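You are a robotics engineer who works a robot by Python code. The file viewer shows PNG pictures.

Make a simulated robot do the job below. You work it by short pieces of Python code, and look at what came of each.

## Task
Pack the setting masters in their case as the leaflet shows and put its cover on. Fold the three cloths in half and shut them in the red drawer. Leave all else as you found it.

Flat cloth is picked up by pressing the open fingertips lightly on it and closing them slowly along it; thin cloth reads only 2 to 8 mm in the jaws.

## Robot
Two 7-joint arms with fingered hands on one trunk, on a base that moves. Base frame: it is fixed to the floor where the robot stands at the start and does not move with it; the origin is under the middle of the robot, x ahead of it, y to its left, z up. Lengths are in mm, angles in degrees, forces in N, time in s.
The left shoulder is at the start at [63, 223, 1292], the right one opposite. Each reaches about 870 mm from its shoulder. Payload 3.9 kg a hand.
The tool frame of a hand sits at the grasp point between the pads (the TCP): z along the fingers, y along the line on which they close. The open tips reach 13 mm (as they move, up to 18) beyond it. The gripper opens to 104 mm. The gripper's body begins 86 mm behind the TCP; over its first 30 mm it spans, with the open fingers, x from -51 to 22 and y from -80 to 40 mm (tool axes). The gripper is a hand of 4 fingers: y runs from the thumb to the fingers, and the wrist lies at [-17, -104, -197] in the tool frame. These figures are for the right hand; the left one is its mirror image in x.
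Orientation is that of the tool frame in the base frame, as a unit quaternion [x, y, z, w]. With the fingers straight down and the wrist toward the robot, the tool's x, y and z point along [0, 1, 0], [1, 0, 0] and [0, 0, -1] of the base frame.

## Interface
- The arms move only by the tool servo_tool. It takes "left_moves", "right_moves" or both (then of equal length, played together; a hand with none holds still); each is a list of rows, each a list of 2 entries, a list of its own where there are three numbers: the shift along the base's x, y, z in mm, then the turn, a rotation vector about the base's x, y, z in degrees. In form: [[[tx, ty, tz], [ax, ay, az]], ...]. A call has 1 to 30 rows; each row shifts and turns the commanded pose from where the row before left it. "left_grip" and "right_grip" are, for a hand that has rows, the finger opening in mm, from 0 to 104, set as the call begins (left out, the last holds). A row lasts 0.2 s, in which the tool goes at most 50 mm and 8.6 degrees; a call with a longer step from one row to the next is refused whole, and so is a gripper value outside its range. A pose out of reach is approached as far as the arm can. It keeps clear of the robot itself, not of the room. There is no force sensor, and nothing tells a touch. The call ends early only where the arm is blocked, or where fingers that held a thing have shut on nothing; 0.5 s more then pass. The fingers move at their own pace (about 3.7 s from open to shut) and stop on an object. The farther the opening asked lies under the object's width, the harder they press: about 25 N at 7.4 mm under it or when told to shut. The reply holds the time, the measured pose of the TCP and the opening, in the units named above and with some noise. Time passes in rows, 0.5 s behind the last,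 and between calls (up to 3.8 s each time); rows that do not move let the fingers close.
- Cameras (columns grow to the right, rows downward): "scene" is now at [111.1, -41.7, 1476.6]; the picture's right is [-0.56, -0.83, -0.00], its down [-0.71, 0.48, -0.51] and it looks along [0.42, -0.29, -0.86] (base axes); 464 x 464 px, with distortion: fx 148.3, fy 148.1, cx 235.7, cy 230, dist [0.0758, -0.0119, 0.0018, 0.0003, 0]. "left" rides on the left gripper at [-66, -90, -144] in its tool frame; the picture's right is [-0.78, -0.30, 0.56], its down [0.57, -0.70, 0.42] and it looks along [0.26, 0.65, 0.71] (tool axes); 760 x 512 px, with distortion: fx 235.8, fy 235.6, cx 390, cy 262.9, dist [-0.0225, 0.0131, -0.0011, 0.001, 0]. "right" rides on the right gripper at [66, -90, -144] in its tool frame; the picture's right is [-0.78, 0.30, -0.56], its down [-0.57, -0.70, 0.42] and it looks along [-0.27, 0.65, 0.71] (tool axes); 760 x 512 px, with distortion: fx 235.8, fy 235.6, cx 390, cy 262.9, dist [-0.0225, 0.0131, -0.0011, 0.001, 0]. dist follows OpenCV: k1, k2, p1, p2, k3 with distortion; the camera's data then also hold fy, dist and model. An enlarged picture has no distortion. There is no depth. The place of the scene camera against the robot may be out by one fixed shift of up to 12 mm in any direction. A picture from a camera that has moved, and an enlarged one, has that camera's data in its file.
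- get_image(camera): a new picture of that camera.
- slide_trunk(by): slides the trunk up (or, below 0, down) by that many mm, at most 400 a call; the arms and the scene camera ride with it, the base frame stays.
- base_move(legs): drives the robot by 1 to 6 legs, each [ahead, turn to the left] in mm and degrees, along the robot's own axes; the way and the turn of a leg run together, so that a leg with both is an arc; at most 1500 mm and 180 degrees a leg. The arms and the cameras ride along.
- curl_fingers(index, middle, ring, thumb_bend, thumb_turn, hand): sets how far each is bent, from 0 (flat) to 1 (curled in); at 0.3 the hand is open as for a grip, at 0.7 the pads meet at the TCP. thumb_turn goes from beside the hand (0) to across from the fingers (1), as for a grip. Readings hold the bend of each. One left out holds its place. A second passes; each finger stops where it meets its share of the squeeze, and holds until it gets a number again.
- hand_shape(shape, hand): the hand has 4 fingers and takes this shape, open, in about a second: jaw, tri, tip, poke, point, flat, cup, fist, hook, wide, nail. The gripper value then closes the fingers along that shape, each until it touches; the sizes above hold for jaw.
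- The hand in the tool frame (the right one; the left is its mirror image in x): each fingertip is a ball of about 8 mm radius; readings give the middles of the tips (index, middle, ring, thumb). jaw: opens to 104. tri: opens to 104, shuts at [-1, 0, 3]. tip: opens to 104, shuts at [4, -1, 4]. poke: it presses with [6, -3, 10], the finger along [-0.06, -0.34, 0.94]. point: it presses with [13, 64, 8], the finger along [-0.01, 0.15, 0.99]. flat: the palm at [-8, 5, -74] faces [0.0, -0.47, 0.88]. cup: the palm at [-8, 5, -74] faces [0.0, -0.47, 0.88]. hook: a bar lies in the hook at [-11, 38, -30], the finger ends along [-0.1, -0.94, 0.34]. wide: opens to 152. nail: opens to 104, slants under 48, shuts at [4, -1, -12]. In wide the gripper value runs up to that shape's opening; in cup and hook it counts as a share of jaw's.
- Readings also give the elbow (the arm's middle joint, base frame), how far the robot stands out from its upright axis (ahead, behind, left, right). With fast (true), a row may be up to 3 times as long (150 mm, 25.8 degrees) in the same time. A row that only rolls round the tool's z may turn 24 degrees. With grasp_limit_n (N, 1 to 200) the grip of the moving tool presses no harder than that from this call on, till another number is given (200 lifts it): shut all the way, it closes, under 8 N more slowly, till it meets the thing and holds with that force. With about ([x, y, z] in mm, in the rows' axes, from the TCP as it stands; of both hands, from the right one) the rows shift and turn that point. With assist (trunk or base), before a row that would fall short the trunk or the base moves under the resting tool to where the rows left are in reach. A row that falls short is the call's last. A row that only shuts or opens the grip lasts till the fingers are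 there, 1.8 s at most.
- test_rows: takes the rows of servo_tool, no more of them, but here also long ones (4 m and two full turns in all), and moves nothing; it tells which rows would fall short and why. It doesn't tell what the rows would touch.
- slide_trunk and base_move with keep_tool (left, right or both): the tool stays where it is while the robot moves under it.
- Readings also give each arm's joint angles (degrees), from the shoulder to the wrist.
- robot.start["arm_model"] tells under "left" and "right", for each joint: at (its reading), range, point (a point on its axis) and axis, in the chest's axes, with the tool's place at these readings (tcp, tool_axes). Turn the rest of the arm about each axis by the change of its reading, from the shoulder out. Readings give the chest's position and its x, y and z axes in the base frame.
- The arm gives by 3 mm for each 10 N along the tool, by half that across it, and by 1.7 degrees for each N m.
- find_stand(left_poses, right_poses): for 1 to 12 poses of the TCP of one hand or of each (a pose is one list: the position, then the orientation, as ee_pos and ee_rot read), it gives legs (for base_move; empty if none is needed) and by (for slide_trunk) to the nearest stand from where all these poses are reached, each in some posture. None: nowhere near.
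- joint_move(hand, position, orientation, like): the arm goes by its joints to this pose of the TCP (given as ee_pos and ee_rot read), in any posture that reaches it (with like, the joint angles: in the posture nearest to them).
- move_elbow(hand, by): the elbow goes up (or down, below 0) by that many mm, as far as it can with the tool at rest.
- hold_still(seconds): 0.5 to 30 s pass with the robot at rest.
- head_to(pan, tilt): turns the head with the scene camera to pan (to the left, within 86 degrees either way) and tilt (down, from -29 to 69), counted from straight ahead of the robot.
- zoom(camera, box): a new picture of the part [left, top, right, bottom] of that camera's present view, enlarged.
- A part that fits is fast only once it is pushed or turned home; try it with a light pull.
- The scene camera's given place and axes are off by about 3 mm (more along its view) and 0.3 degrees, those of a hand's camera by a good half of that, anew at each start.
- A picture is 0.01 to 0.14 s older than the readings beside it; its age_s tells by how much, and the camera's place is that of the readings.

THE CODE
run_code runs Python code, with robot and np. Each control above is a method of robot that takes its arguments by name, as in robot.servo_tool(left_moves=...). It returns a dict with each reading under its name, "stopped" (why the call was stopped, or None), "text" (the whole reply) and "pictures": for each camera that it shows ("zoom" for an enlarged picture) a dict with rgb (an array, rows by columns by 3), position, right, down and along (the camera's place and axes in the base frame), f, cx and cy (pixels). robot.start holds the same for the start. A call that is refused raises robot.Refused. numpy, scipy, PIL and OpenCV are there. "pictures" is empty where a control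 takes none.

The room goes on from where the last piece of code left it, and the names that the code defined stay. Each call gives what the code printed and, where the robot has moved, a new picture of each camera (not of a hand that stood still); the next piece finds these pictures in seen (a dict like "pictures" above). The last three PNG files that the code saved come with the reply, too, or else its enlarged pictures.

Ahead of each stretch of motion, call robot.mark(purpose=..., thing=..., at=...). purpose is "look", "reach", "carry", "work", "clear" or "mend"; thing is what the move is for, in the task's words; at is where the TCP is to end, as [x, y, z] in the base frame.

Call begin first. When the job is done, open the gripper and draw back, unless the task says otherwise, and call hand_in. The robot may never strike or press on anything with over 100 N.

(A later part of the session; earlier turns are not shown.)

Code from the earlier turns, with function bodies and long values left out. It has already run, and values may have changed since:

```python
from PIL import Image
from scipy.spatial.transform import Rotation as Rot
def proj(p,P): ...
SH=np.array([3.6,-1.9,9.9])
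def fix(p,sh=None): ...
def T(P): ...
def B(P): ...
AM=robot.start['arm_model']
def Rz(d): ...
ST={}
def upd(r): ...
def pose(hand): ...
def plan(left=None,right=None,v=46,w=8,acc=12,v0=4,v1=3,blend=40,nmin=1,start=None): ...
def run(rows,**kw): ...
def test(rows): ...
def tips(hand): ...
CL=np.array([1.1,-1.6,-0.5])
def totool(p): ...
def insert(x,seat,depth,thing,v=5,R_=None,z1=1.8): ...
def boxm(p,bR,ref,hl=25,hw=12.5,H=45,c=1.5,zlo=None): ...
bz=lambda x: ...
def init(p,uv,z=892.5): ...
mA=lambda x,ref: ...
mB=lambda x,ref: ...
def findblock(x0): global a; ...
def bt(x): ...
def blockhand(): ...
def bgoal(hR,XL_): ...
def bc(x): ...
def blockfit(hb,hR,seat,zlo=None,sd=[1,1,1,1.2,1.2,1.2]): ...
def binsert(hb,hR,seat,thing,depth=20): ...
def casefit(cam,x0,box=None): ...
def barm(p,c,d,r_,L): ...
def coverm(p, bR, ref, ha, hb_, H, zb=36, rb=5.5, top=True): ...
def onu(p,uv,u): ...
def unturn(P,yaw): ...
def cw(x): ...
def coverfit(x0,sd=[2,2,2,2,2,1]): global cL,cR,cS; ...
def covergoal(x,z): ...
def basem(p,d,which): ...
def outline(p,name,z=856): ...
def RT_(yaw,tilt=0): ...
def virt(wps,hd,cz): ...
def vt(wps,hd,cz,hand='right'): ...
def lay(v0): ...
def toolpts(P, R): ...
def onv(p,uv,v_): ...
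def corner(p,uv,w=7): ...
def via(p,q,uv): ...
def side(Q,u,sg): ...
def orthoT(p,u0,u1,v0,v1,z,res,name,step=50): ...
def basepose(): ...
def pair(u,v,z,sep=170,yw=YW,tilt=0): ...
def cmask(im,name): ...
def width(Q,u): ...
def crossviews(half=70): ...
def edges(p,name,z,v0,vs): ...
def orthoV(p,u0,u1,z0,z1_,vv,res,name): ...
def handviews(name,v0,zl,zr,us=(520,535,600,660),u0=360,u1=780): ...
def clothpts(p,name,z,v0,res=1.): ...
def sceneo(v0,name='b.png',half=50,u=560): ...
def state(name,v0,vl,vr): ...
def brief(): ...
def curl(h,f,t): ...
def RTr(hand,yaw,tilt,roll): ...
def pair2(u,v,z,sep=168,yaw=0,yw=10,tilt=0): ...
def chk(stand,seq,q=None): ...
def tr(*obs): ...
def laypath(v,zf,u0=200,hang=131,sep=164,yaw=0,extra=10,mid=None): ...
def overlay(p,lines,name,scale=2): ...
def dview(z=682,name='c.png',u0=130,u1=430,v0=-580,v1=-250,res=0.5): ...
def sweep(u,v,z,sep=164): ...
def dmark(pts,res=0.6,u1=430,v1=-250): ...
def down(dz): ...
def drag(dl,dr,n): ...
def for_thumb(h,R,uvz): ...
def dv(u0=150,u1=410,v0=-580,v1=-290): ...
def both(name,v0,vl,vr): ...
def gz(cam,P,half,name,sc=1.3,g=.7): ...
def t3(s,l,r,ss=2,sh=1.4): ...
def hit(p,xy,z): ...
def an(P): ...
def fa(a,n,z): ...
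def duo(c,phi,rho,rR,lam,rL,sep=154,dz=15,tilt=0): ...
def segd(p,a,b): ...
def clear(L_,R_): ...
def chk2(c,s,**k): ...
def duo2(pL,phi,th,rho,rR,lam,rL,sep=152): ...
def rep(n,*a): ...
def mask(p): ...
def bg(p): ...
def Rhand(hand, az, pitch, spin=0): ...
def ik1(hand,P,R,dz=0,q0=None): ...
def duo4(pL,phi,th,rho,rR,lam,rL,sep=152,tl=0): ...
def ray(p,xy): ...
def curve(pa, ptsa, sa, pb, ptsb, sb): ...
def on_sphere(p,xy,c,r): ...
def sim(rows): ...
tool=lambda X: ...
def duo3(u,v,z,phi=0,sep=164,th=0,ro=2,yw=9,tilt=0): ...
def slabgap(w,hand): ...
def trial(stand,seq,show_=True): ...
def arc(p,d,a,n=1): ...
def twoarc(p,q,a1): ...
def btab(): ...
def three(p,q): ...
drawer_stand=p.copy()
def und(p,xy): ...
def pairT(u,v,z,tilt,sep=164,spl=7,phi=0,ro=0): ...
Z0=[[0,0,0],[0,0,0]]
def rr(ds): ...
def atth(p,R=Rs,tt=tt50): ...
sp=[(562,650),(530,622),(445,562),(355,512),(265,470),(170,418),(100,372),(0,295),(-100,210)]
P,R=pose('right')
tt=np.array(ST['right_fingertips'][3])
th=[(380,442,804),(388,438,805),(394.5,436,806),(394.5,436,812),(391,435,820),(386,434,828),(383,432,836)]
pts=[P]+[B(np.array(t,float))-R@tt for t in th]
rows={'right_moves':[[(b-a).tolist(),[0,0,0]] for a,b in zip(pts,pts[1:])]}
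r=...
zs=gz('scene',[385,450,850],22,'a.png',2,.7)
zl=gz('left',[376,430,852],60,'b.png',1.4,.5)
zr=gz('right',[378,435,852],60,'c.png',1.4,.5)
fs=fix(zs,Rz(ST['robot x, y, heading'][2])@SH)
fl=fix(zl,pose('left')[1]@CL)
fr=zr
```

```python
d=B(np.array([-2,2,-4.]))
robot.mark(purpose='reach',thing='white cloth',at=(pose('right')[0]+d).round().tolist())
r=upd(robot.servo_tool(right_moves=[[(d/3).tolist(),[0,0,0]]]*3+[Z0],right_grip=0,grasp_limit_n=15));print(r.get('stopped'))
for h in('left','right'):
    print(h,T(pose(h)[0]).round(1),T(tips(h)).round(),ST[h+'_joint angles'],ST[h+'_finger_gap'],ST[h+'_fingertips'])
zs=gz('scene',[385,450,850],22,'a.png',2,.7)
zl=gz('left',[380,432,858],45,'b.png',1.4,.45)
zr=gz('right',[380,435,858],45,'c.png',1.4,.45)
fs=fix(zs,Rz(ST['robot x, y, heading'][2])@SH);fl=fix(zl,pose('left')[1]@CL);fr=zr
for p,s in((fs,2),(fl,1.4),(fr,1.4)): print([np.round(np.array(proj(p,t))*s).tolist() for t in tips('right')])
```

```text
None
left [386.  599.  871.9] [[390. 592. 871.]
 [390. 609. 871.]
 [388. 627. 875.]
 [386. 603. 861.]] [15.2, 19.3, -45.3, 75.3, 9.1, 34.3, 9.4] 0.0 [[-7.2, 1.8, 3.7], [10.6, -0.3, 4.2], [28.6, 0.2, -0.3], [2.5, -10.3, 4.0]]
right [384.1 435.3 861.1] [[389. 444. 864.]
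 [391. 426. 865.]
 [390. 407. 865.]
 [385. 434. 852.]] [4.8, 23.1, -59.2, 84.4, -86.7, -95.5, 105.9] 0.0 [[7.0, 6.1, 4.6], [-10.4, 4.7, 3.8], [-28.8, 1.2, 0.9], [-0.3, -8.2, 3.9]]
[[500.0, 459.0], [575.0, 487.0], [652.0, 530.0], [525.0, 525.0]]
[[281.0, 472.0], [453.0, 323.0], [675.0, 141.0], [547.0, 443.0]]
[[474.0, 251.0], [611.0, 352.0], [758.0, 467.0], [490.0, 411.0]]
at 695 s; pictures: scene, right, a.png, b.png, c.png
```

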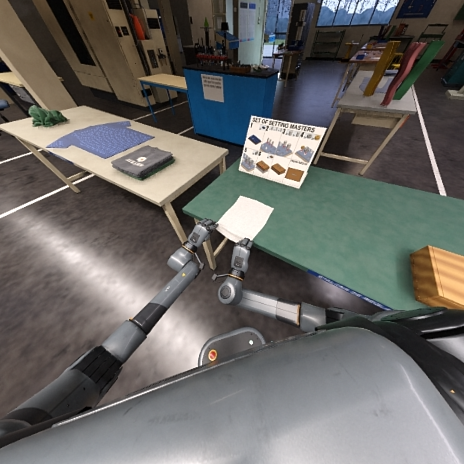

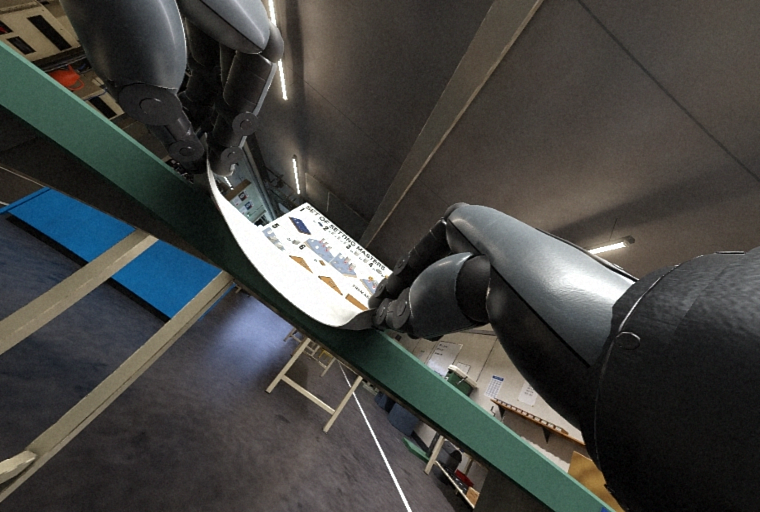

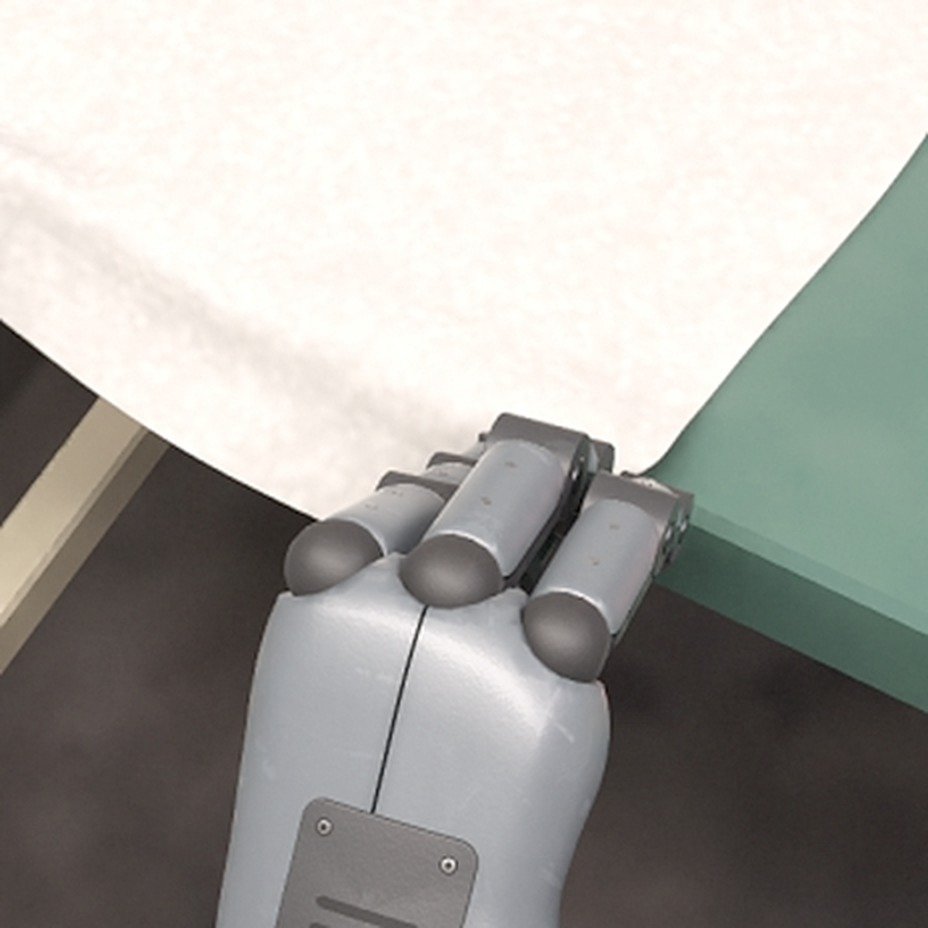

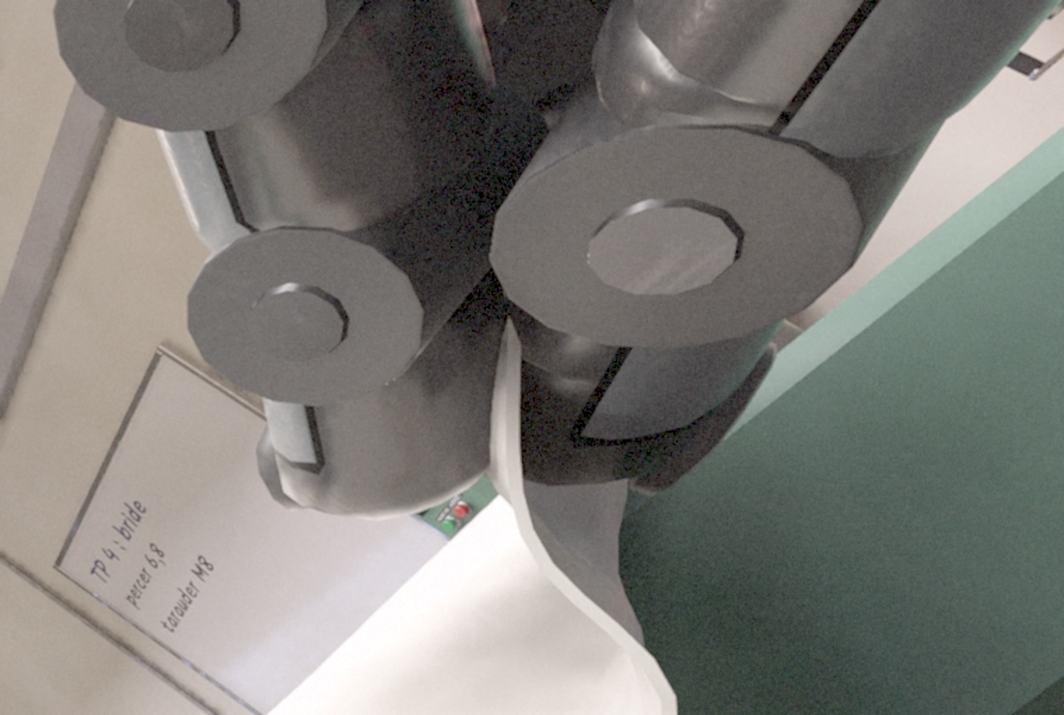

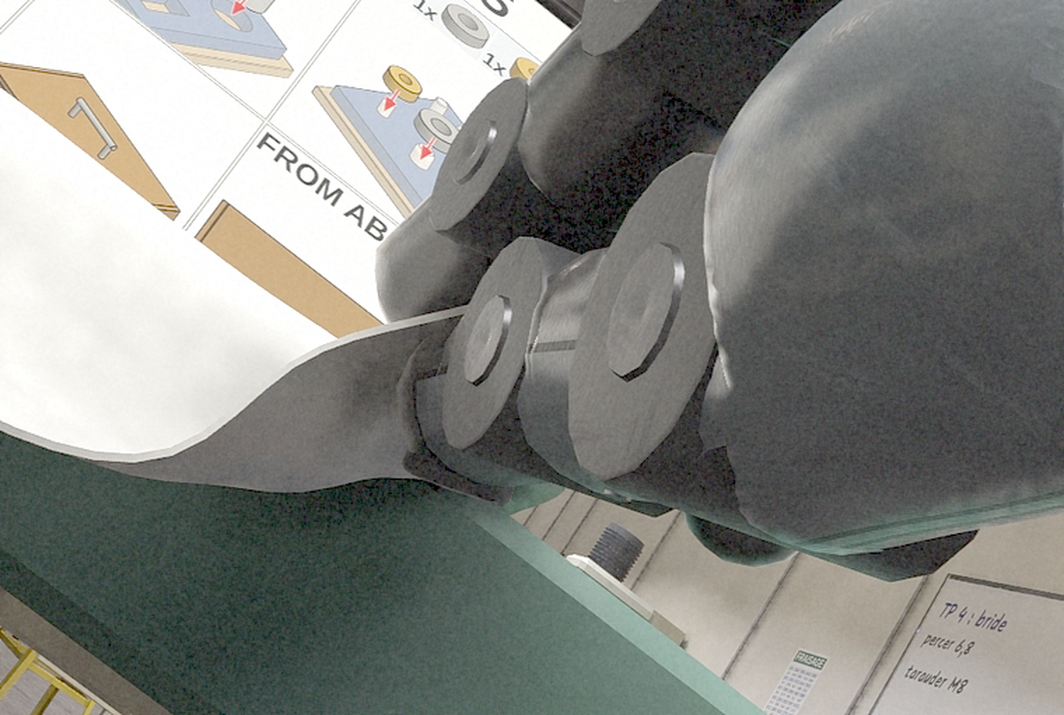

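```python
r=upd(robot.test_rows(right_moves=[Z0])) if False else None
pl_=np.array([0,-5.,4]);pr_=np.array([1,-2.,4])
bt=btab();print(bt,ST['chest position'])
def rel(rad,ang,z,relyaw,tilt,sep=174,th=0):
    a=np.radians(bt[2]+ang);return duo3(bt[0]+rad*np.cos(a),bt[1]+rad*np.sin(a),z,bt[2]+relyaw,sep=sep,tilt=tilt,th=th)
for rad,ang,z,ry,tl in[(540,0,1100,0,10),(540,0,1100,0,25),(560,0,1100,15,20),(566,0,1100,33,20),(566,0,1100,33,30),(566,0,1060,33,20),(566,0,1012,33,8),(545,-5,1110,-20,25),(545,-8,1110,-44,30),(548,-10,1000,-44,45)]:
    W=rel(rad,ang,z,ry,tl);print((rad,ang,z,ry,tl),clear(*W))
    for h,w in zip(('left','right'),W):
        e,q,el,wr=ik1(h,T(w[0]),w[1]);print('   ',h,e,q.astype(int).tolist(),el)
print([np.array(AM[h]['range']).tolist() for h in('left','right')])
```

```text
[-68.1 210.3  44.4] [-97.3, 196.4, 1216.6]
(540, 0, 1100, 0, 10) [55. 55.]
    left 0.0 [37, 33, -28, 131, 24, -100, 47] [-115.  649. 1040.]
    right 0.1 [34, 24, -25, 130, 17, -104, 40] [ 338.  176. 1013.]
(540, 0, 1100, 0, 25) [62. 62.]
    left 0.0 [20, 9, -25, 134, -7, -89, 26] [-98. 529. 956.]
    right 0.0 [24, 28, -30, 136, 3, -87, 42] [324. 125. 991.]
(560, 0, 1100, 15, 20) [60. 60.]
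    left 0.0 [22, -9, -26, 125, -30, -97, 24] [-35. 461. 963.]
    right 0.0 [32, 39, -25, 128, 31, -76, 34] [ 375.  115. 1042.]
(566, 0, 1100, 33, 20) [60. 60.]
    left 0.0 [21, -19, -31, 117, -54, -99, 33] [-14. 411. 972.]
    right 0.1 [49, 62, -40, 118, 63, -48, 24] [ 429.   80. 1160.]
(566, 0, 1100, 33, 30) [63. 63.]
    left 0.0 [12, -18, -36, 118, -62, -88, 37] [-44. 395. 957.]
    right 0.1 [84, 81, -95, 117, 11, -8, 88] [ 427.   55. 1289.]
(566, 0, 1060, 33, 20) [60. 60.]
    left 0.0 [13, -17, -33, 117, -54, -94, 38] [-43. 402. 957.]
    right 0.1 [36, 48, -29, 117, 54, -56, 16] [ 400.   96. 1080.]
(566, 0, 1012, 33, 8) [53. 53.]
    left 0.0 [14, -16, -29, 114, -44, -99, 38] [-41. 410. 957.]
    right 0.1 [39, 42, -32, 110, 54, -68, 12] [ 393.  130. 1069.]
(545, -5, 1110, -20, 25) [62. 62.]
    left 0.0 [41, 49, -37, 129, 30, -64, 46] [-161.  687. 1091.]
    right 0.0 [22, 16, -31, 137, -21, -103, 42] [276. 160. 966.]
(545, -8, 1110, -44, 30) [63. 63.]
    left 0.0 [54, 57, -48, 118, 60, -35, 23] [-153.  711. 1155.]
    right 0.0 [17, -2, -38, 128, -59, -106, 43] [190. 200. 948.]
(548, -10, 1000, -44, 45) [66. 66.]
    left 0.0 [33, 45, -51, 109, 26, -10, 30] [-173.  662. 1051.]
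    right 0.0 [4, 23, -50, 122, -65, -95, 77] [230.  63. 944.]
[[[-66.0, 170.0], [-23.0, 147.0], [-147.0, 147.0], [2.0, 144.0], [-164.0, 164.0], [-115.0, 115.0], [-172.0, 172.0]], [[-66.0, 170.0], [-23.0, 147.0], [-147.0, 147.0], [2.0, 144.0], [-164.0, 164.0], [-115.0, 115.0], [-172.0, 172.0]]]
at 695 s; pictures: none, as the robot has not moved
```

```python
W=[duo3(387,514,895,0,sep=173,tilt=63),duo3(390,516,1000,4,sep=173,tilt=45),duo3(385,522,1102,13,sep=173,tilt=28),duo3(322,548,1108,32,sep=173,tilt=22)]
rows=plan(left=[(w[0][0],w[0][1],30) for w in W],right=[(w[1][0],w[1][1],30) for w in W],v=26,w=6,acc=8)
print(sim(rows));r=test(rows)
```

```text
[(166, 44), (170, 51), (174, 61), (175, 65), (175, 65), (174, 65), (174, 65), (174, 65), (174, 64), (174, 63), (172, 60), (171, 58), (171, 58), (172, 58), (173, 59), (174, 59)]
16 rows: every row is in reach
left fingertips at the last pose, as now bent (base frame): [[193.0, 652.0, 1111.0], [182.0, 666.0, 1110.0], [171.0, 681.0, 1113.0], [178.0, 655.0, 1106.0]]
right fingertips at the last pose, as now bent (base frame): [[294.0, 531.0, 1110.0], [306.0, 517.0, 1108.0], [318.0, 504.0, 1110.0], [295.0, 519.0, 1106.0]]
at 695 s; pictures: scene
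```

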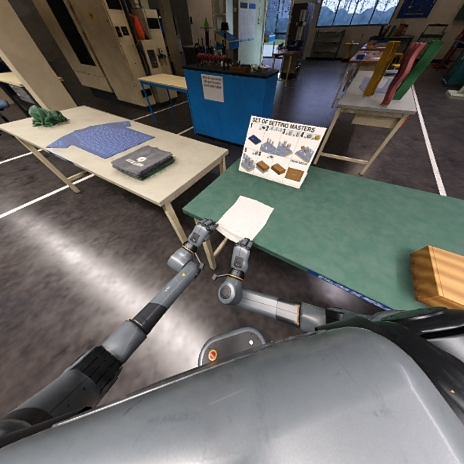

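```python
robot.mark(purpose='carry',thing='white cloth',at=W[-1][1][0].round().tolist())
r=run(rows);print(r.get('stopped'))
for h in('left','right'):
    print(h,T(pose(h)[0]).round(1),ST[h+'_joint angles'],ST[h+'_finger_gap'],ST[h+'_fingertips'])
print(ST['chest position'])
zs=gz('scene',[322,548,980],55,'a.png',2,.8)
zl=gz('left',[322,548,980],230,'b.png',1.4,.7)
zr=gz('right',[322,548,980],230,'c.png',1.4,.7)
```

```text
None
left [ 279.   622.4 1114.2] [45.3, 61.3, -44.5, 138.3, 29.0, -69.3, 63.1] 0.0 [[-7.2, 1.8, 3.7], [10.6, -0.3, 4.2], [28.6, 0.2, -0.3], [2.9, -10.9, 2.7]]
right [ 368.4  474.1 1111.9] [20.3, 11.5, -29.8, 140.0, -16.6, -102.6, 34.5] 0.0 [[7.2, 3.2, 3.5], [-11.2, 2.1, 5.3], [-28.9, 0.0, 0.9], [-2.1, -3.6, 3.6]]
[-97.5, 196.6, 1216.3]
at 700 s; pictures: scene, right, left, a.png, b.png, c.png
```

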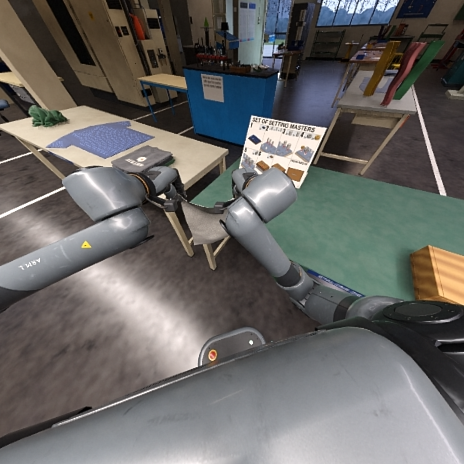

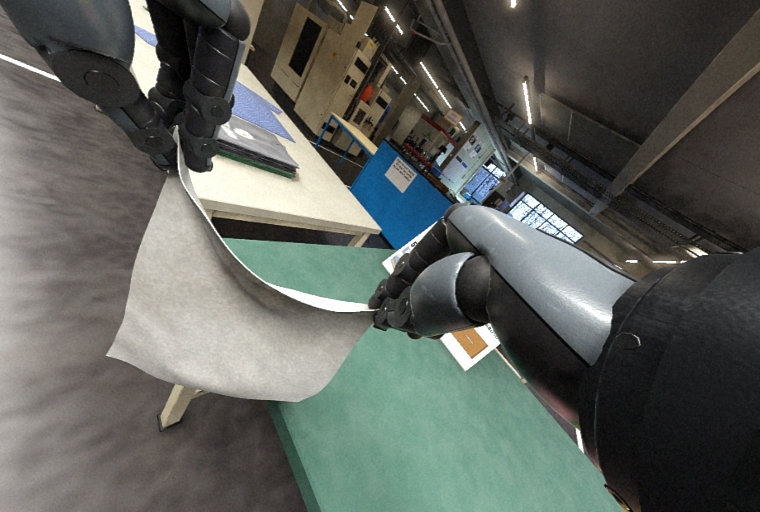

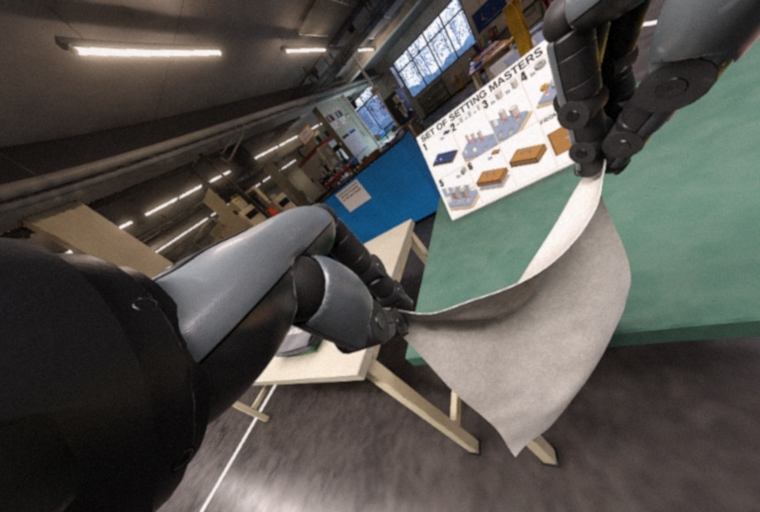

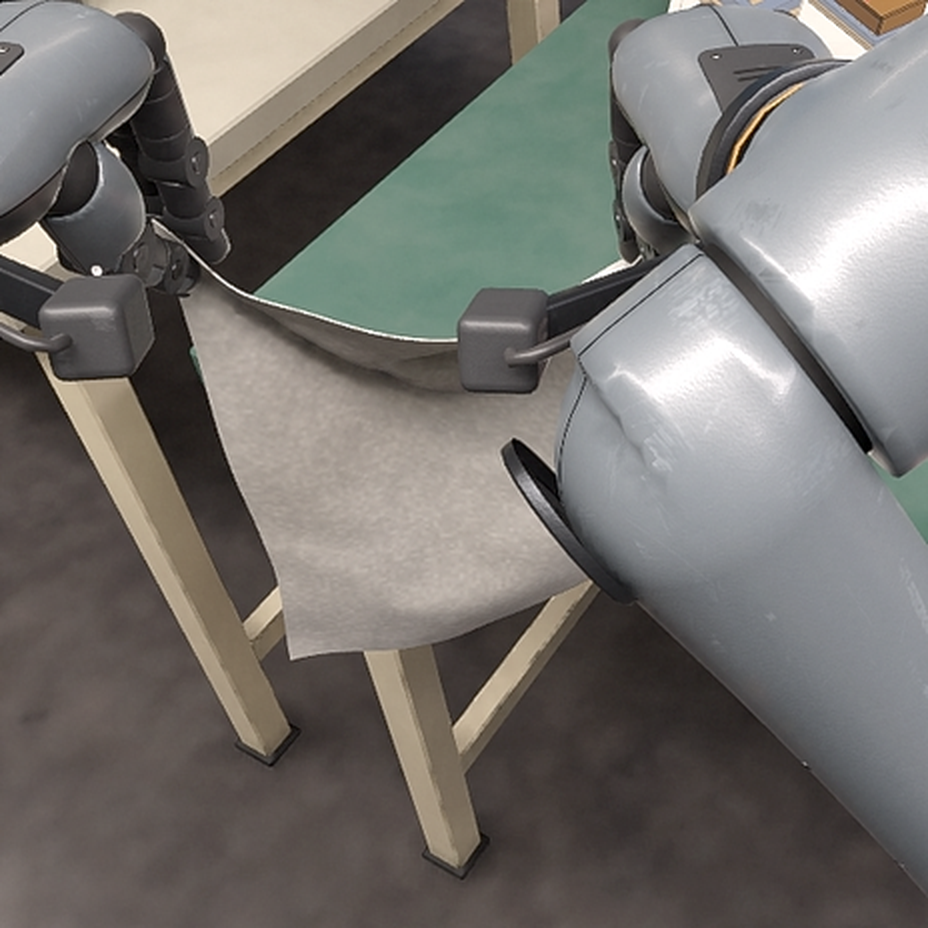

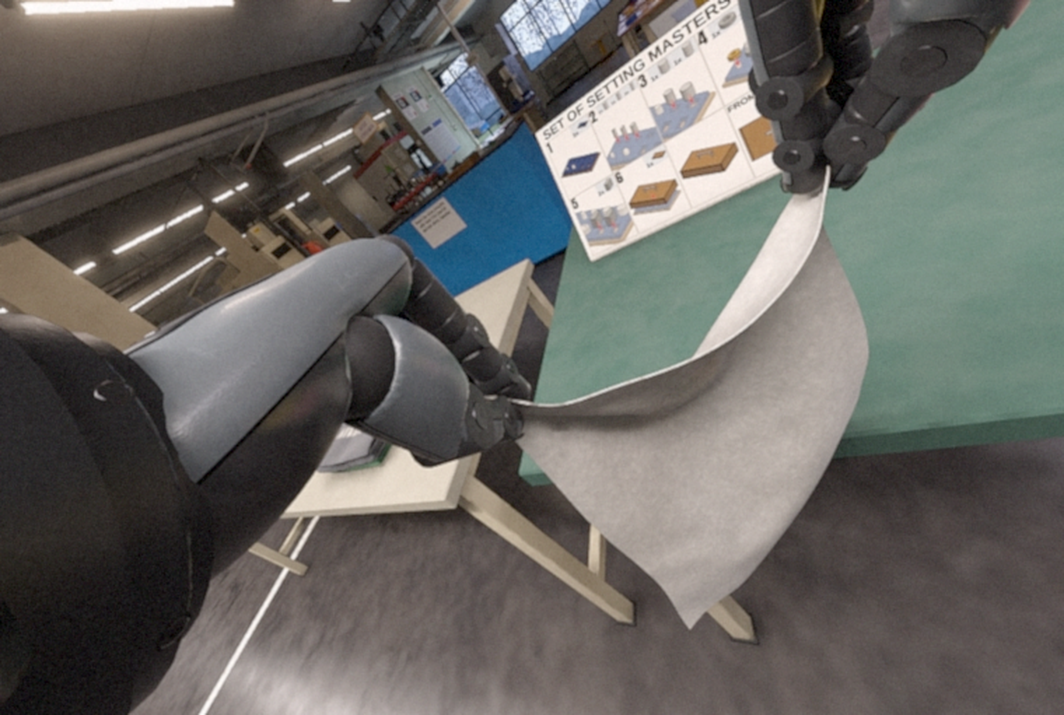

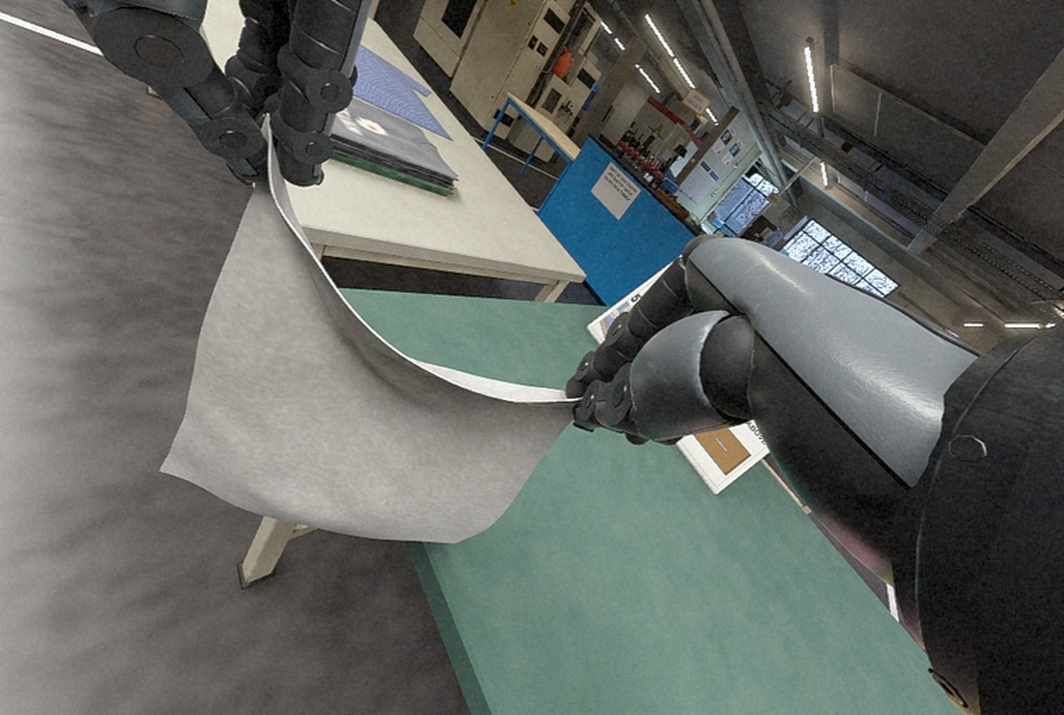

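```python
zl=gz('left',T(pose('right')[0]),40,'b.png',1.2,.45)
zr=gz('right',T(pose('left')[0]),40,'c.png',1.2,.45)
zr2=gz('right',T(pose('right')[0]),40,'a.png',1.2,.45)
print(three(btab(),drawer_stand),drawer_stand,ST['stands out'])
```

```text
([[-195, 0], [0, np.float64(-89.6)], [161, 0]], array([-207. ,   74.2])) [-93.8 -39.8 -45.2] [580.0, 240.0, 510.0, 330.0]
at 700 s; pictures: b.png, c.png, a.png
```

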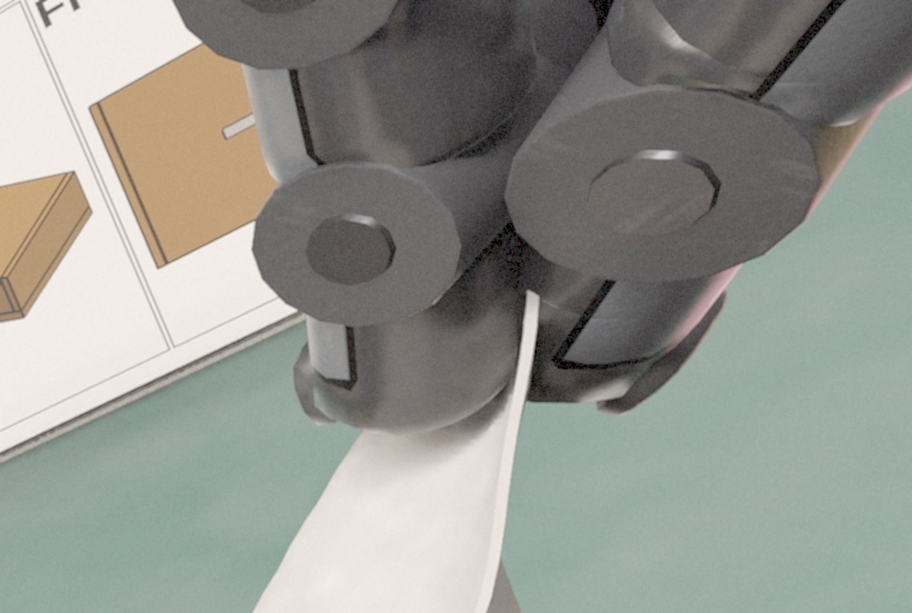

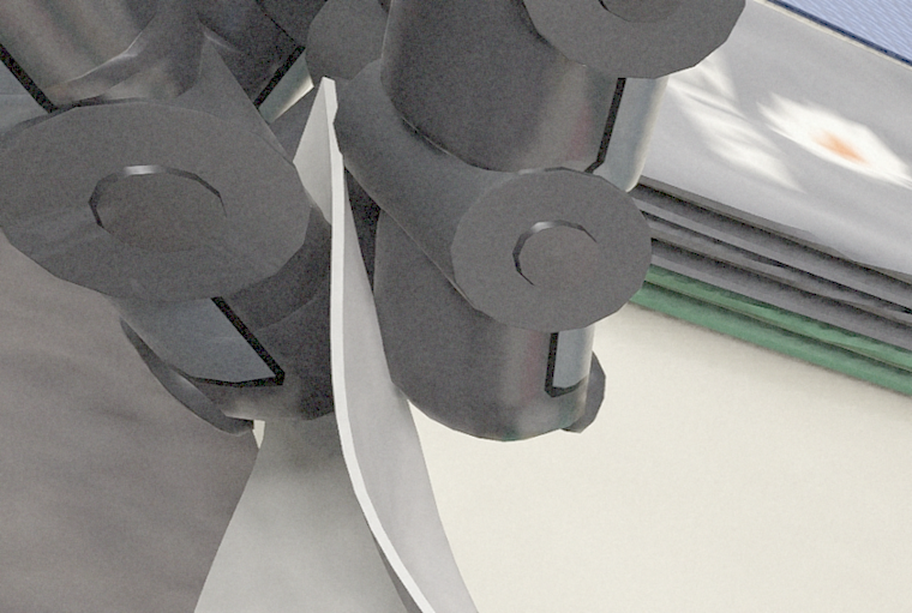

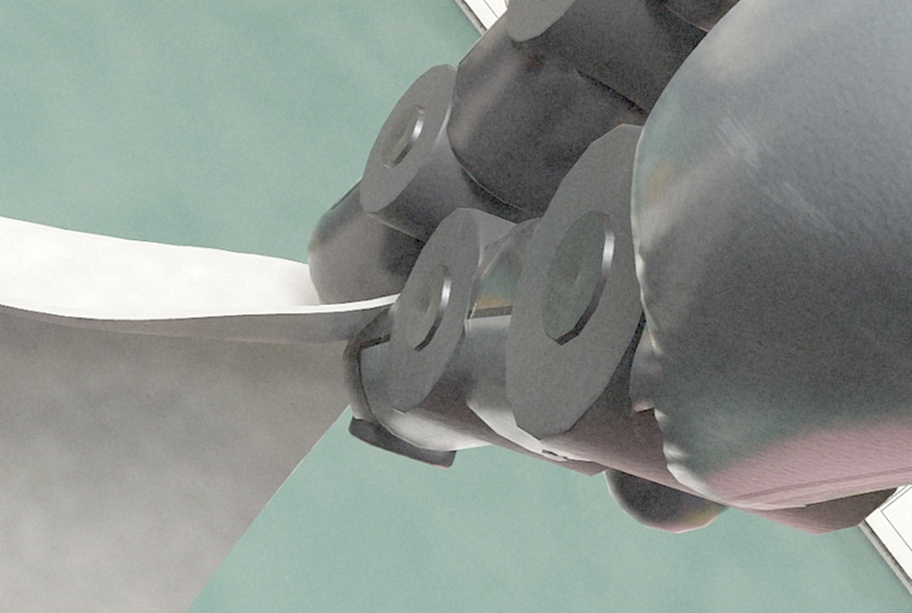

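```python
legs,pv=three(btab(),drawer_stand);legs=[[float(a),float(b)] for a,b in legs]
robot.mark(purpose='carry',thing='white cloth',at=B([190,-500,1110]).round().tolist())
r=upd(robot.base_move(legs=legs));print(r.get('stopped'),btab())
r=upd(robot.head_to(pan=-12,tilt=55))
for h in('left','right'):
    print(h,T(pose(h)[0]).round(1),ST[h+'_joint angles'],ST[h+'_finger_gap'],ST[h+'_fingertips'])
c=(T(pose('left')[0])+T(pose('right')[0]))/2;print(c,ST['chest position'])
zs=gz('scene',[c[0]+30,c[1],880],60,'a.png',2,.8)
zl=gz('left',T(pose('right')[0]),40,'b.png',1.0,.45)
```

```text
None [-92.1 -43.8 -45.8]
left [ 319.5 -391.6 1113.6] [45.2, 61.3, -44.5, 138.4, 29.1, -69.3, 63.0] 0.0 [[-7.3, 1.3, 2.5], [11.1, 1.0, 4.3], [28.6, 0.2, -0.3], [4.6, -10.8, 2.8]]
right [ 170.8 -481.3 1112.1] [20.3, 11.5, -29.7, 140.0, -16.6, -102.6, 34.4] 0.0 [[6.9, 2.8, 3.9], [-11.2, 2.1, 5.3], [-28.9, 0.0, 0.9], [-2.3, -5.1, 3.5]]
[ 245.2 -436.5 1112.8] [-86.2, -57.2, 1216.1]
at 710 s; pictures: scene, right, left, a.png, b.png
```

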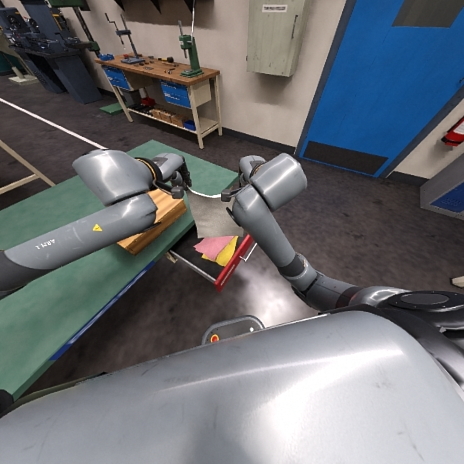

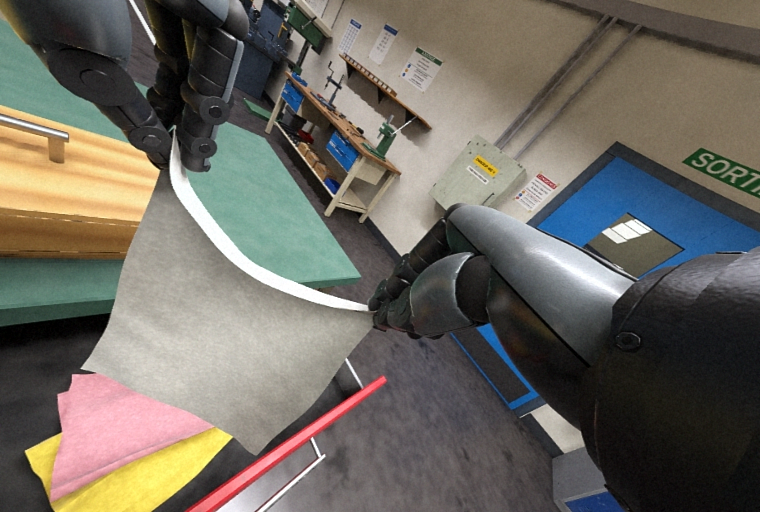

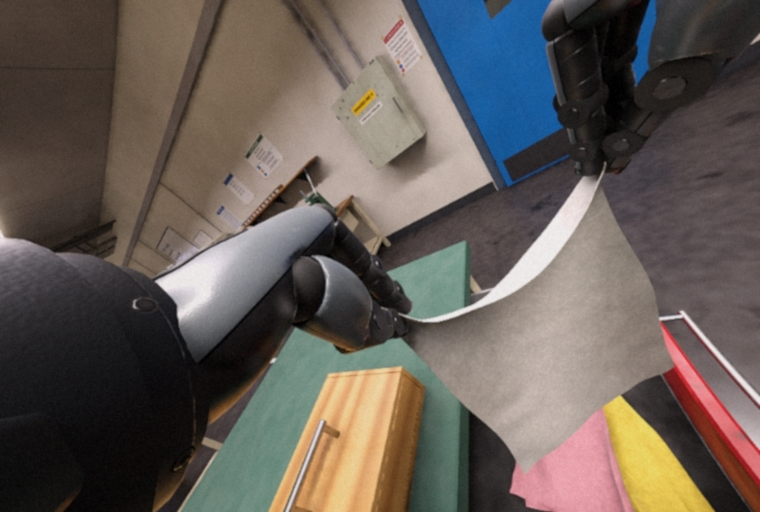

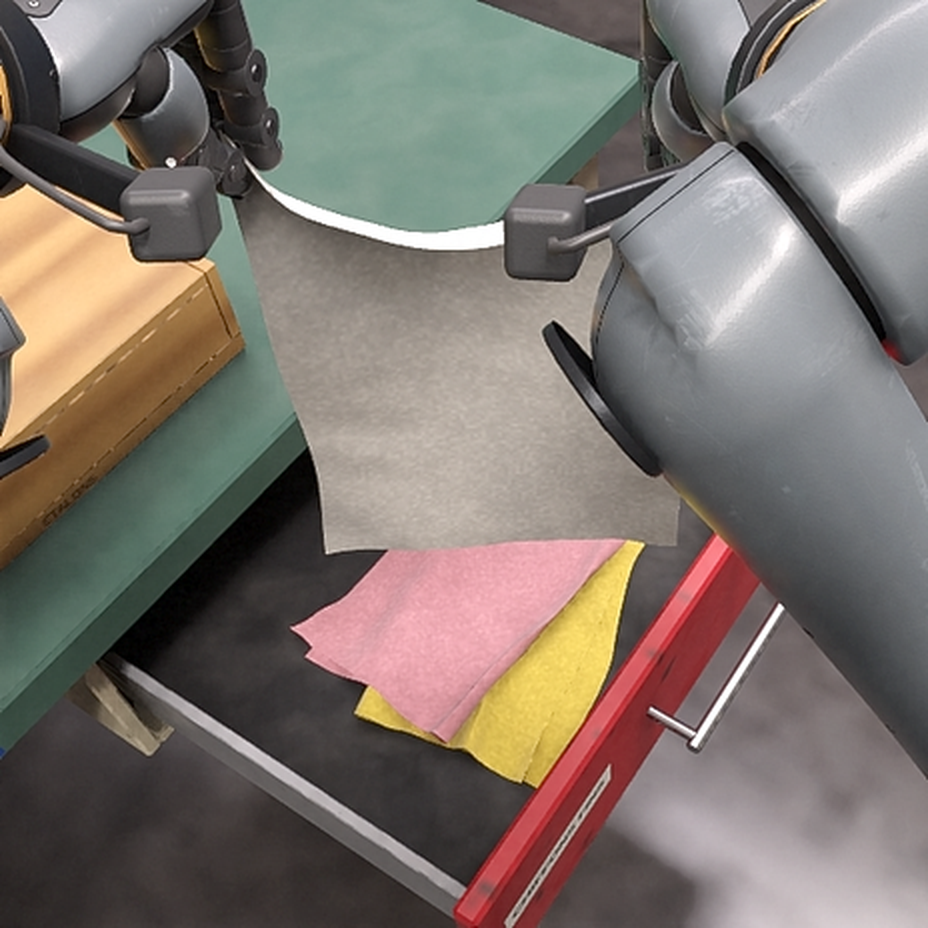

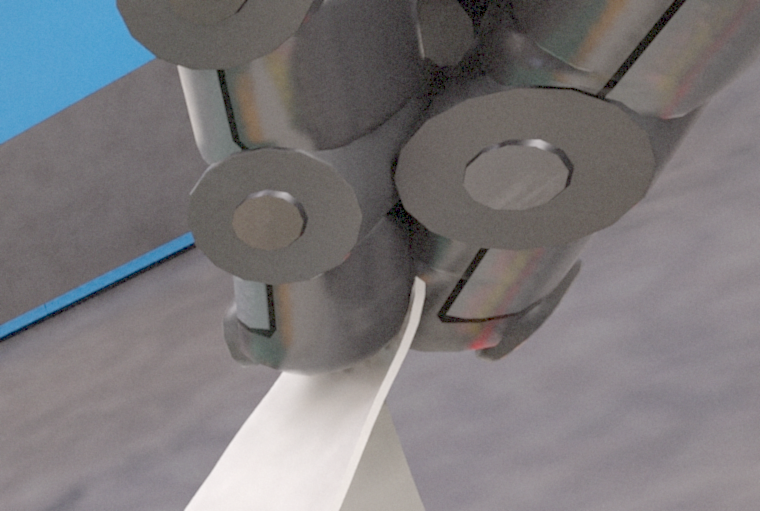

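```python
import cv2
def und(p,xy):
    K=np.array([[235.8,0,390],[0,235.6,262.9],[0,0,1]]);q=cv2.undistortPoints(np.array([[xy]],float),K,np.array([-0.0225,0.0131,-0.0011,0.001,0]))[0,0]
    return (q[0]*p['f']+p['cx'],q[1]*p['f']+p['cy'])
fs=fix(zs,Rz(ST['robot x, y, heading'][2])@SH);fl=fix(seen['left'],pose('left')[1]@CL);fr=seen['right']
for s,l,r_ in(((328,553),(526,473),(82,369)),((677,545),(673,367),(256,455))):
    print(tr((fs,(s[0]/2,s[1]/2)),(fl,und(fl,l)),(fr,und(fr,r_))))
for h,p in(('left',pl_),('right',pr_)): print(T(pose(h)[0]+pose(h)[1]@p).round(1))
for n,xy,z in(('pink NL',(291,629),690),('pink NL2',(305,657),686),('pink fold L',(443,742),692),('yel',(355,715),683),('yel fold',(530,786),683),('yel R',(643,542),683)): print(n,hit(fs,(xy[0]/2,xy[1]/2),z).round())
```

```text
(array([ 309.2, -353.9,  872.4]), [3.9, 4.7, 2.9])
(array([ 157.2, -475.5,  843.6]), [7.2, 4.2, 3.1])
[ 318.1 -388.8 1108. ]
[ 171.5 -480.3 1107.7]
pink NL [ 397. -364.  690.]
pink NL2 [ 376. -353.  686.]
pink fold L [ 253. -353.  692.]
yel [ 319. -339.  683.]
yel fold [ 189. -361.  683.]
yel R [ 227. -565.  683.]
at 710 s; pictures: none, as the robot has not moved
```

```python
for z in(870,850,835,825,815):
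    o=[]
    for s,l,r_ in(((328,553),(526,473),(82,369)),((677,545),(673,367),(256,455))):
        o.append([hit(fs,(s[0]/2,s[1]/2),z)[:2].round(),hit(fl,und(fl,l),z)[:2].round(),hit(fr,und(fr,r_),z)[:2].round()])
    o=np.array(o);print(z,o.tolist(),np.linalg.norm(o[0]-o[1],axis=1).round())
print(T(fs['position']),T(fl['position']),T(fr['position']),seen['left'].get('age_s'),CL,SH)
im=Image.fromarray(seen['left']['rgb']).crop((460,320,720,500)).resize((1040,720),Image.BICUBIC);im.save('a.png')
im=Image.fromarray(seen['right']['rgb']).crop((40,300,300,480)).resize((1040,720),Image.BICUBIC);im.save('b.png')
im=Image.fromarray(seen['scene']['rgb']).crop((170,180,270,280)).resize((800,800),Image.BICUBIC);im.save('c.png')
```

```text
870 [[[310.0, -359.0], [313.0, -351.0], [307.0, -354.0]], [[148.0, -468.0], [163.0, -458.0], [155.0, -462.0]]] [195. 184. 186.]
850 [[[322.0, -366.0], [319.0, -355.0], [318.0, -355.0]], [[154.0, -480.0], [160.0, -468.0], [157.0, -470.0]]] [203. 195. 198.]
835 [[[331.0, -372.0], [324.0, -358.0], [326.0, -355.0]], [[158.0, -488.0], [158.0, -476.0], [158.0, -475.0]]] [208. 204. 206.]
825 [[[337.0, -376.0], [327.0, -359.0], [331.0, -356.0]], [[161.0, -494.0], [157.0, -481.0], [159.0, -479.0]]] [212. 209. 211.]
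815 [[[343.0, -380.0], [330.0, -361.0], [336.0, -356.0]], [[164.0, -500.0], [155.0, -486.0], [160.0, -483.0]]] [216. 215. 217.]
[ -15.2 -150.7 1418.1] [ 209.6 -288.2 1214.3] [ 128.1 -336.4 1212.1] 0.122 [ 1.1 -1.6 -0.5] [ 3.6 -1.9  9.9]
at 710 s; pictures: a.png, b.png, c.png
```

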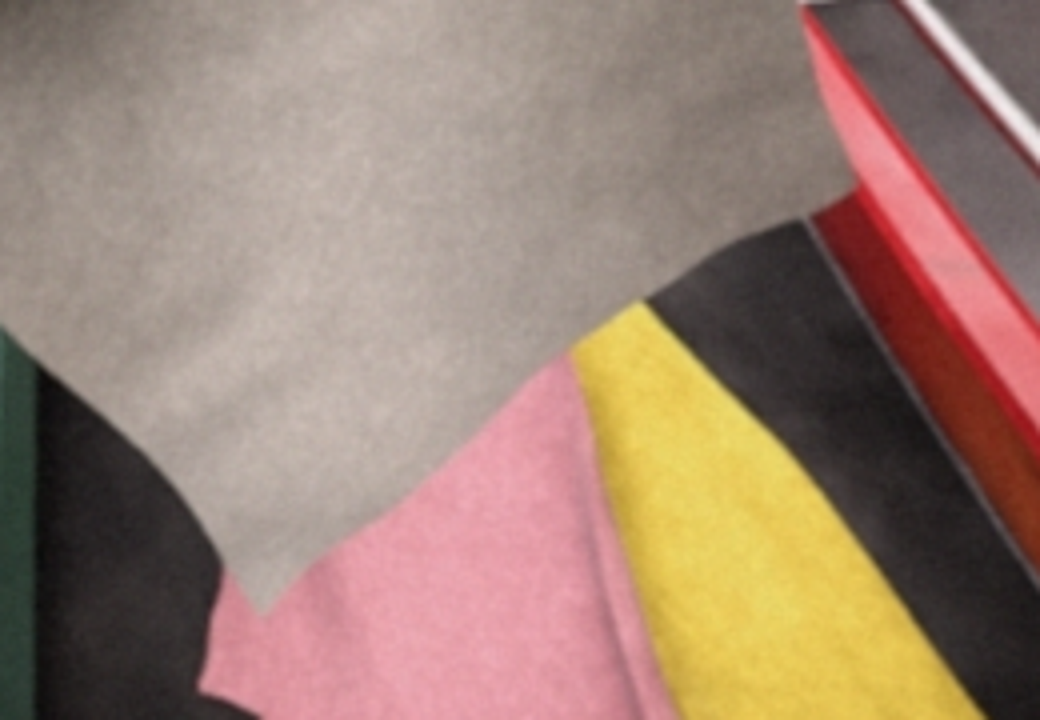

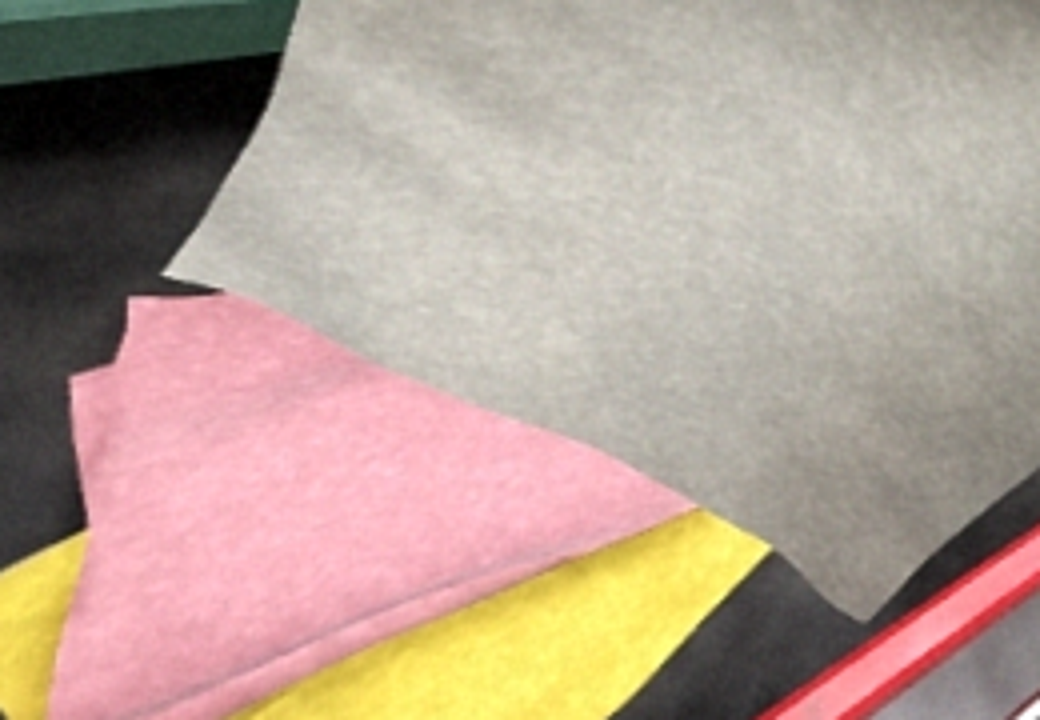

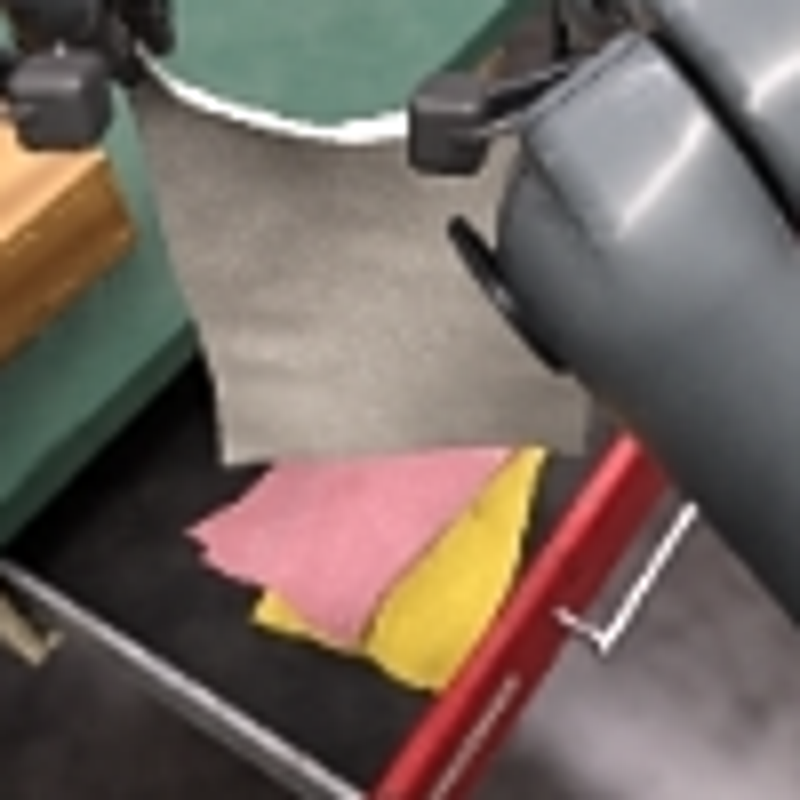

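```python
from scipy.interpolate import PchipInterpolator
def prow(keys,start=None):
    # keys: (row,u,v,z,phi,tilt,th,sep)
    K=np.array(keys,float);f=PchipInterpolator(K[:,0],K[:,1:],axis=0);S=start or {h:pose(h) for h in('left','right')};S={h:list(S[h]) for h in S};out={'left_moves':[],'right_moves':[]};Ws=[]
    for i in range(1,int(K[-1,0])+1):
        u,v,z,ph,tl,th,sp=f(i);W=duo3(u,v,z,ph,sep=sp,th=th,tilt=tl);Ws.append(W)
        for h,w in zip(('left','right'),W):
            out[h+'_moves'].append([(w[0]-S[h][0]).tolist(),np.degrees(Rot.from_matrix(w[1]@S[h][1].T).as_rotvec()).tolist()]);S[h]=list(w)
    return out,Ws
k1=[(0,245,-434.5,1108,-58.1,22,0,173),(2,252,-435,1105,-55,21.5,1,173),(6,303,-442,1078,-33,17,4,173),(10,358,-448,1030,-9,13,7,173),(13,374,-450,994,-3,12,7,173),(16,335,-450,972,-3,10,7,173),(18,305,-450,956,-3,8,7,173),(22,235,-450,885,-3,3,7,173),(26,186,-450,834,-3,0,7,173)]
rows1,Ws=prow(k1)
print(np.round([np.linalg.norm(m[0]) for m in rows1['right_moves']]),np.round([np.linalg.norm(m[1]) for m in rows1['right_moves']]),np.round([np.linalg.norm(m[0]) for m in rows1['left_moves']]))
print(sim(rows1));print([min(slabgap(w[0],'left'),slabgap(w[1],'right')) for w in Ws])
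k2=[(0,186,-450,834,-3,0,7,173),(2,212,-450,830,-3,0,6,174),(5,268,-450,813,-3,2,5,175)]
rows2,Ws2=prow(k2,dict(zip(('left','right'),Ws[-1])))
q={h:ST[h+'_joint angles'] for h in('left','right')}
k3=[(0,268,-450,813,-3,2,5,175),(3,314,-450,775,-3,5,3,176),(6,333,-450,730,-3,8,2,176)]
rows3,Ws3=prow(k3,dict(zip(('left','right'),Ws2[-1])))
for i,W in enumerate(Ws+Ws2+Ws3):
    o=[]
    for h,w in zip(('left','right'),W):
        e,q[h],el,wr=ik1(h,T(w[0]),w[1],q0=q[h]);o.append(f'{h[0]} {e} {q[h].astype(int).tolist()} {el.astype(int).tolist()}')
    if i%3==1: print(i,*o)
```

```text
[ 4.  7. 13. 22. 25. 25. 26. 29. 27. 21. 17. 16. 11. 11. 17. 18. 16. 18. 22. 27. 27. 24. 20. 19. 17. 15.] [1. 2. 4. 6. 7. 6. 7. 7. 6. 4. 3. 2. 1. 1. 1. 1. 1. 1. 1. 1. 1. 1. 1. 1. 1. 1.] [ 3.  4.  8. 11. 13. 12. 13. 15. 15. 13. 13. 13. 11. 11. 17. 18. 16. 18. 22. 27. 27. 24. 20. 19. 17. 15.]
[(174, 59), (174, 59), (174, 59), (174, 58), (174, 58), (174, 57), (174, 57), (174, 56), (174, 56), (174, 55), (174, 55), (174, 55), (174, 55), (174, 55), (174, 54), (174, 54), (174, 53), (174, 53), (174, 52), (173, 51), (173, 50), (173, 49), (173, 49), (173, 48), (173, 48), (173, 47)]
[327, 324, 320, 312, 303, 293, 282, 269, 255, 242, 229, 216, 205, 197, 190, 183, 177, 171, 162, 151, 144, 142, 143, 147, 153, 159]
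1 l 0.0 [44, 59, -44, 138, 27, -73, 64] [400, 75, 1130] r 0.0 [19, 6, -27, 138, -16, -100, 27] [-121, -344, 952]
4 l 0.0 [44, 53, -46, 136, 20, -89, 72] [393, 51, 1108] r 0.0 [24, 2, -16, 128, 2, -94, 13] [-95, -349, 963]
7 l 0.0 [46, 46, -51, 130, 14, -105, 85] [385, 20, 1093] r 0.0 [33, 3, -10, 110, 23, -87, -3] [-66, -381, 990]
10 l 0.0 [51, 46, -60, 123, 17, -110, 100] [389, 4, 1107] r 0.0 [41, 4, -8, 92, 35, -82, -17] [-42, -400, 1017]
13 l 0.0 [57, 49, -70, 122, 23, -107, 111] [398, -1, 1133] r 0.0 [41, 4, -8, 87, 37, -80, -22] [-40, -398, 1017]
16 l 0.0 [66, 48, -82, 125, 32, -107, 123] [402, -27, 1167] r 0.0 [34, 5, -8, 95, 37, -84, -23] [-70, -390, 993]
19 l 0.0 [74, 43, -93, 125, 38, -103, 136] [393, -64, 1186] r 0.0 [26, 8, -8, 101, 37, -86, -25] [-108, -378, 970]
22 l 0.0 [76, 34, -101, 121, 41, -99, 145] [374, -100, 1179] r 0.0 [18, 10, -9, 104, 37, -85, -29] [-147, -363, 953]
25 l 0.0 [76, 28, -105, 117, 42, -96, 150] [355, -123, 1163] r 0.0 [12, 12, -9, 105, 37, -84, -32] [-175, -350, 944]
28 l 0.0 [76, 33, -107, 116, 39, -91, 147] [371, -103, 1173] r 0.0 [17, 9, -11, 97, 35, -80, -31] [-145, -359, 952]
31 l 0.0 [75, 37, -111, 111, 34, -85, 145] [381, -86, 1173] r 0.0 [24, 6, -12, 84, 35, -71, -33] [-108, -364, 964]
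34 l 0.0 [72, 35, -114, 103, 29, -81, 145] [377, -83, 1154] r 0.0 [28, 3, -13, 70, 37, -60, -38] [-83, -366, 974]
at 710 s; pictures: none, as the robot has not moved
```

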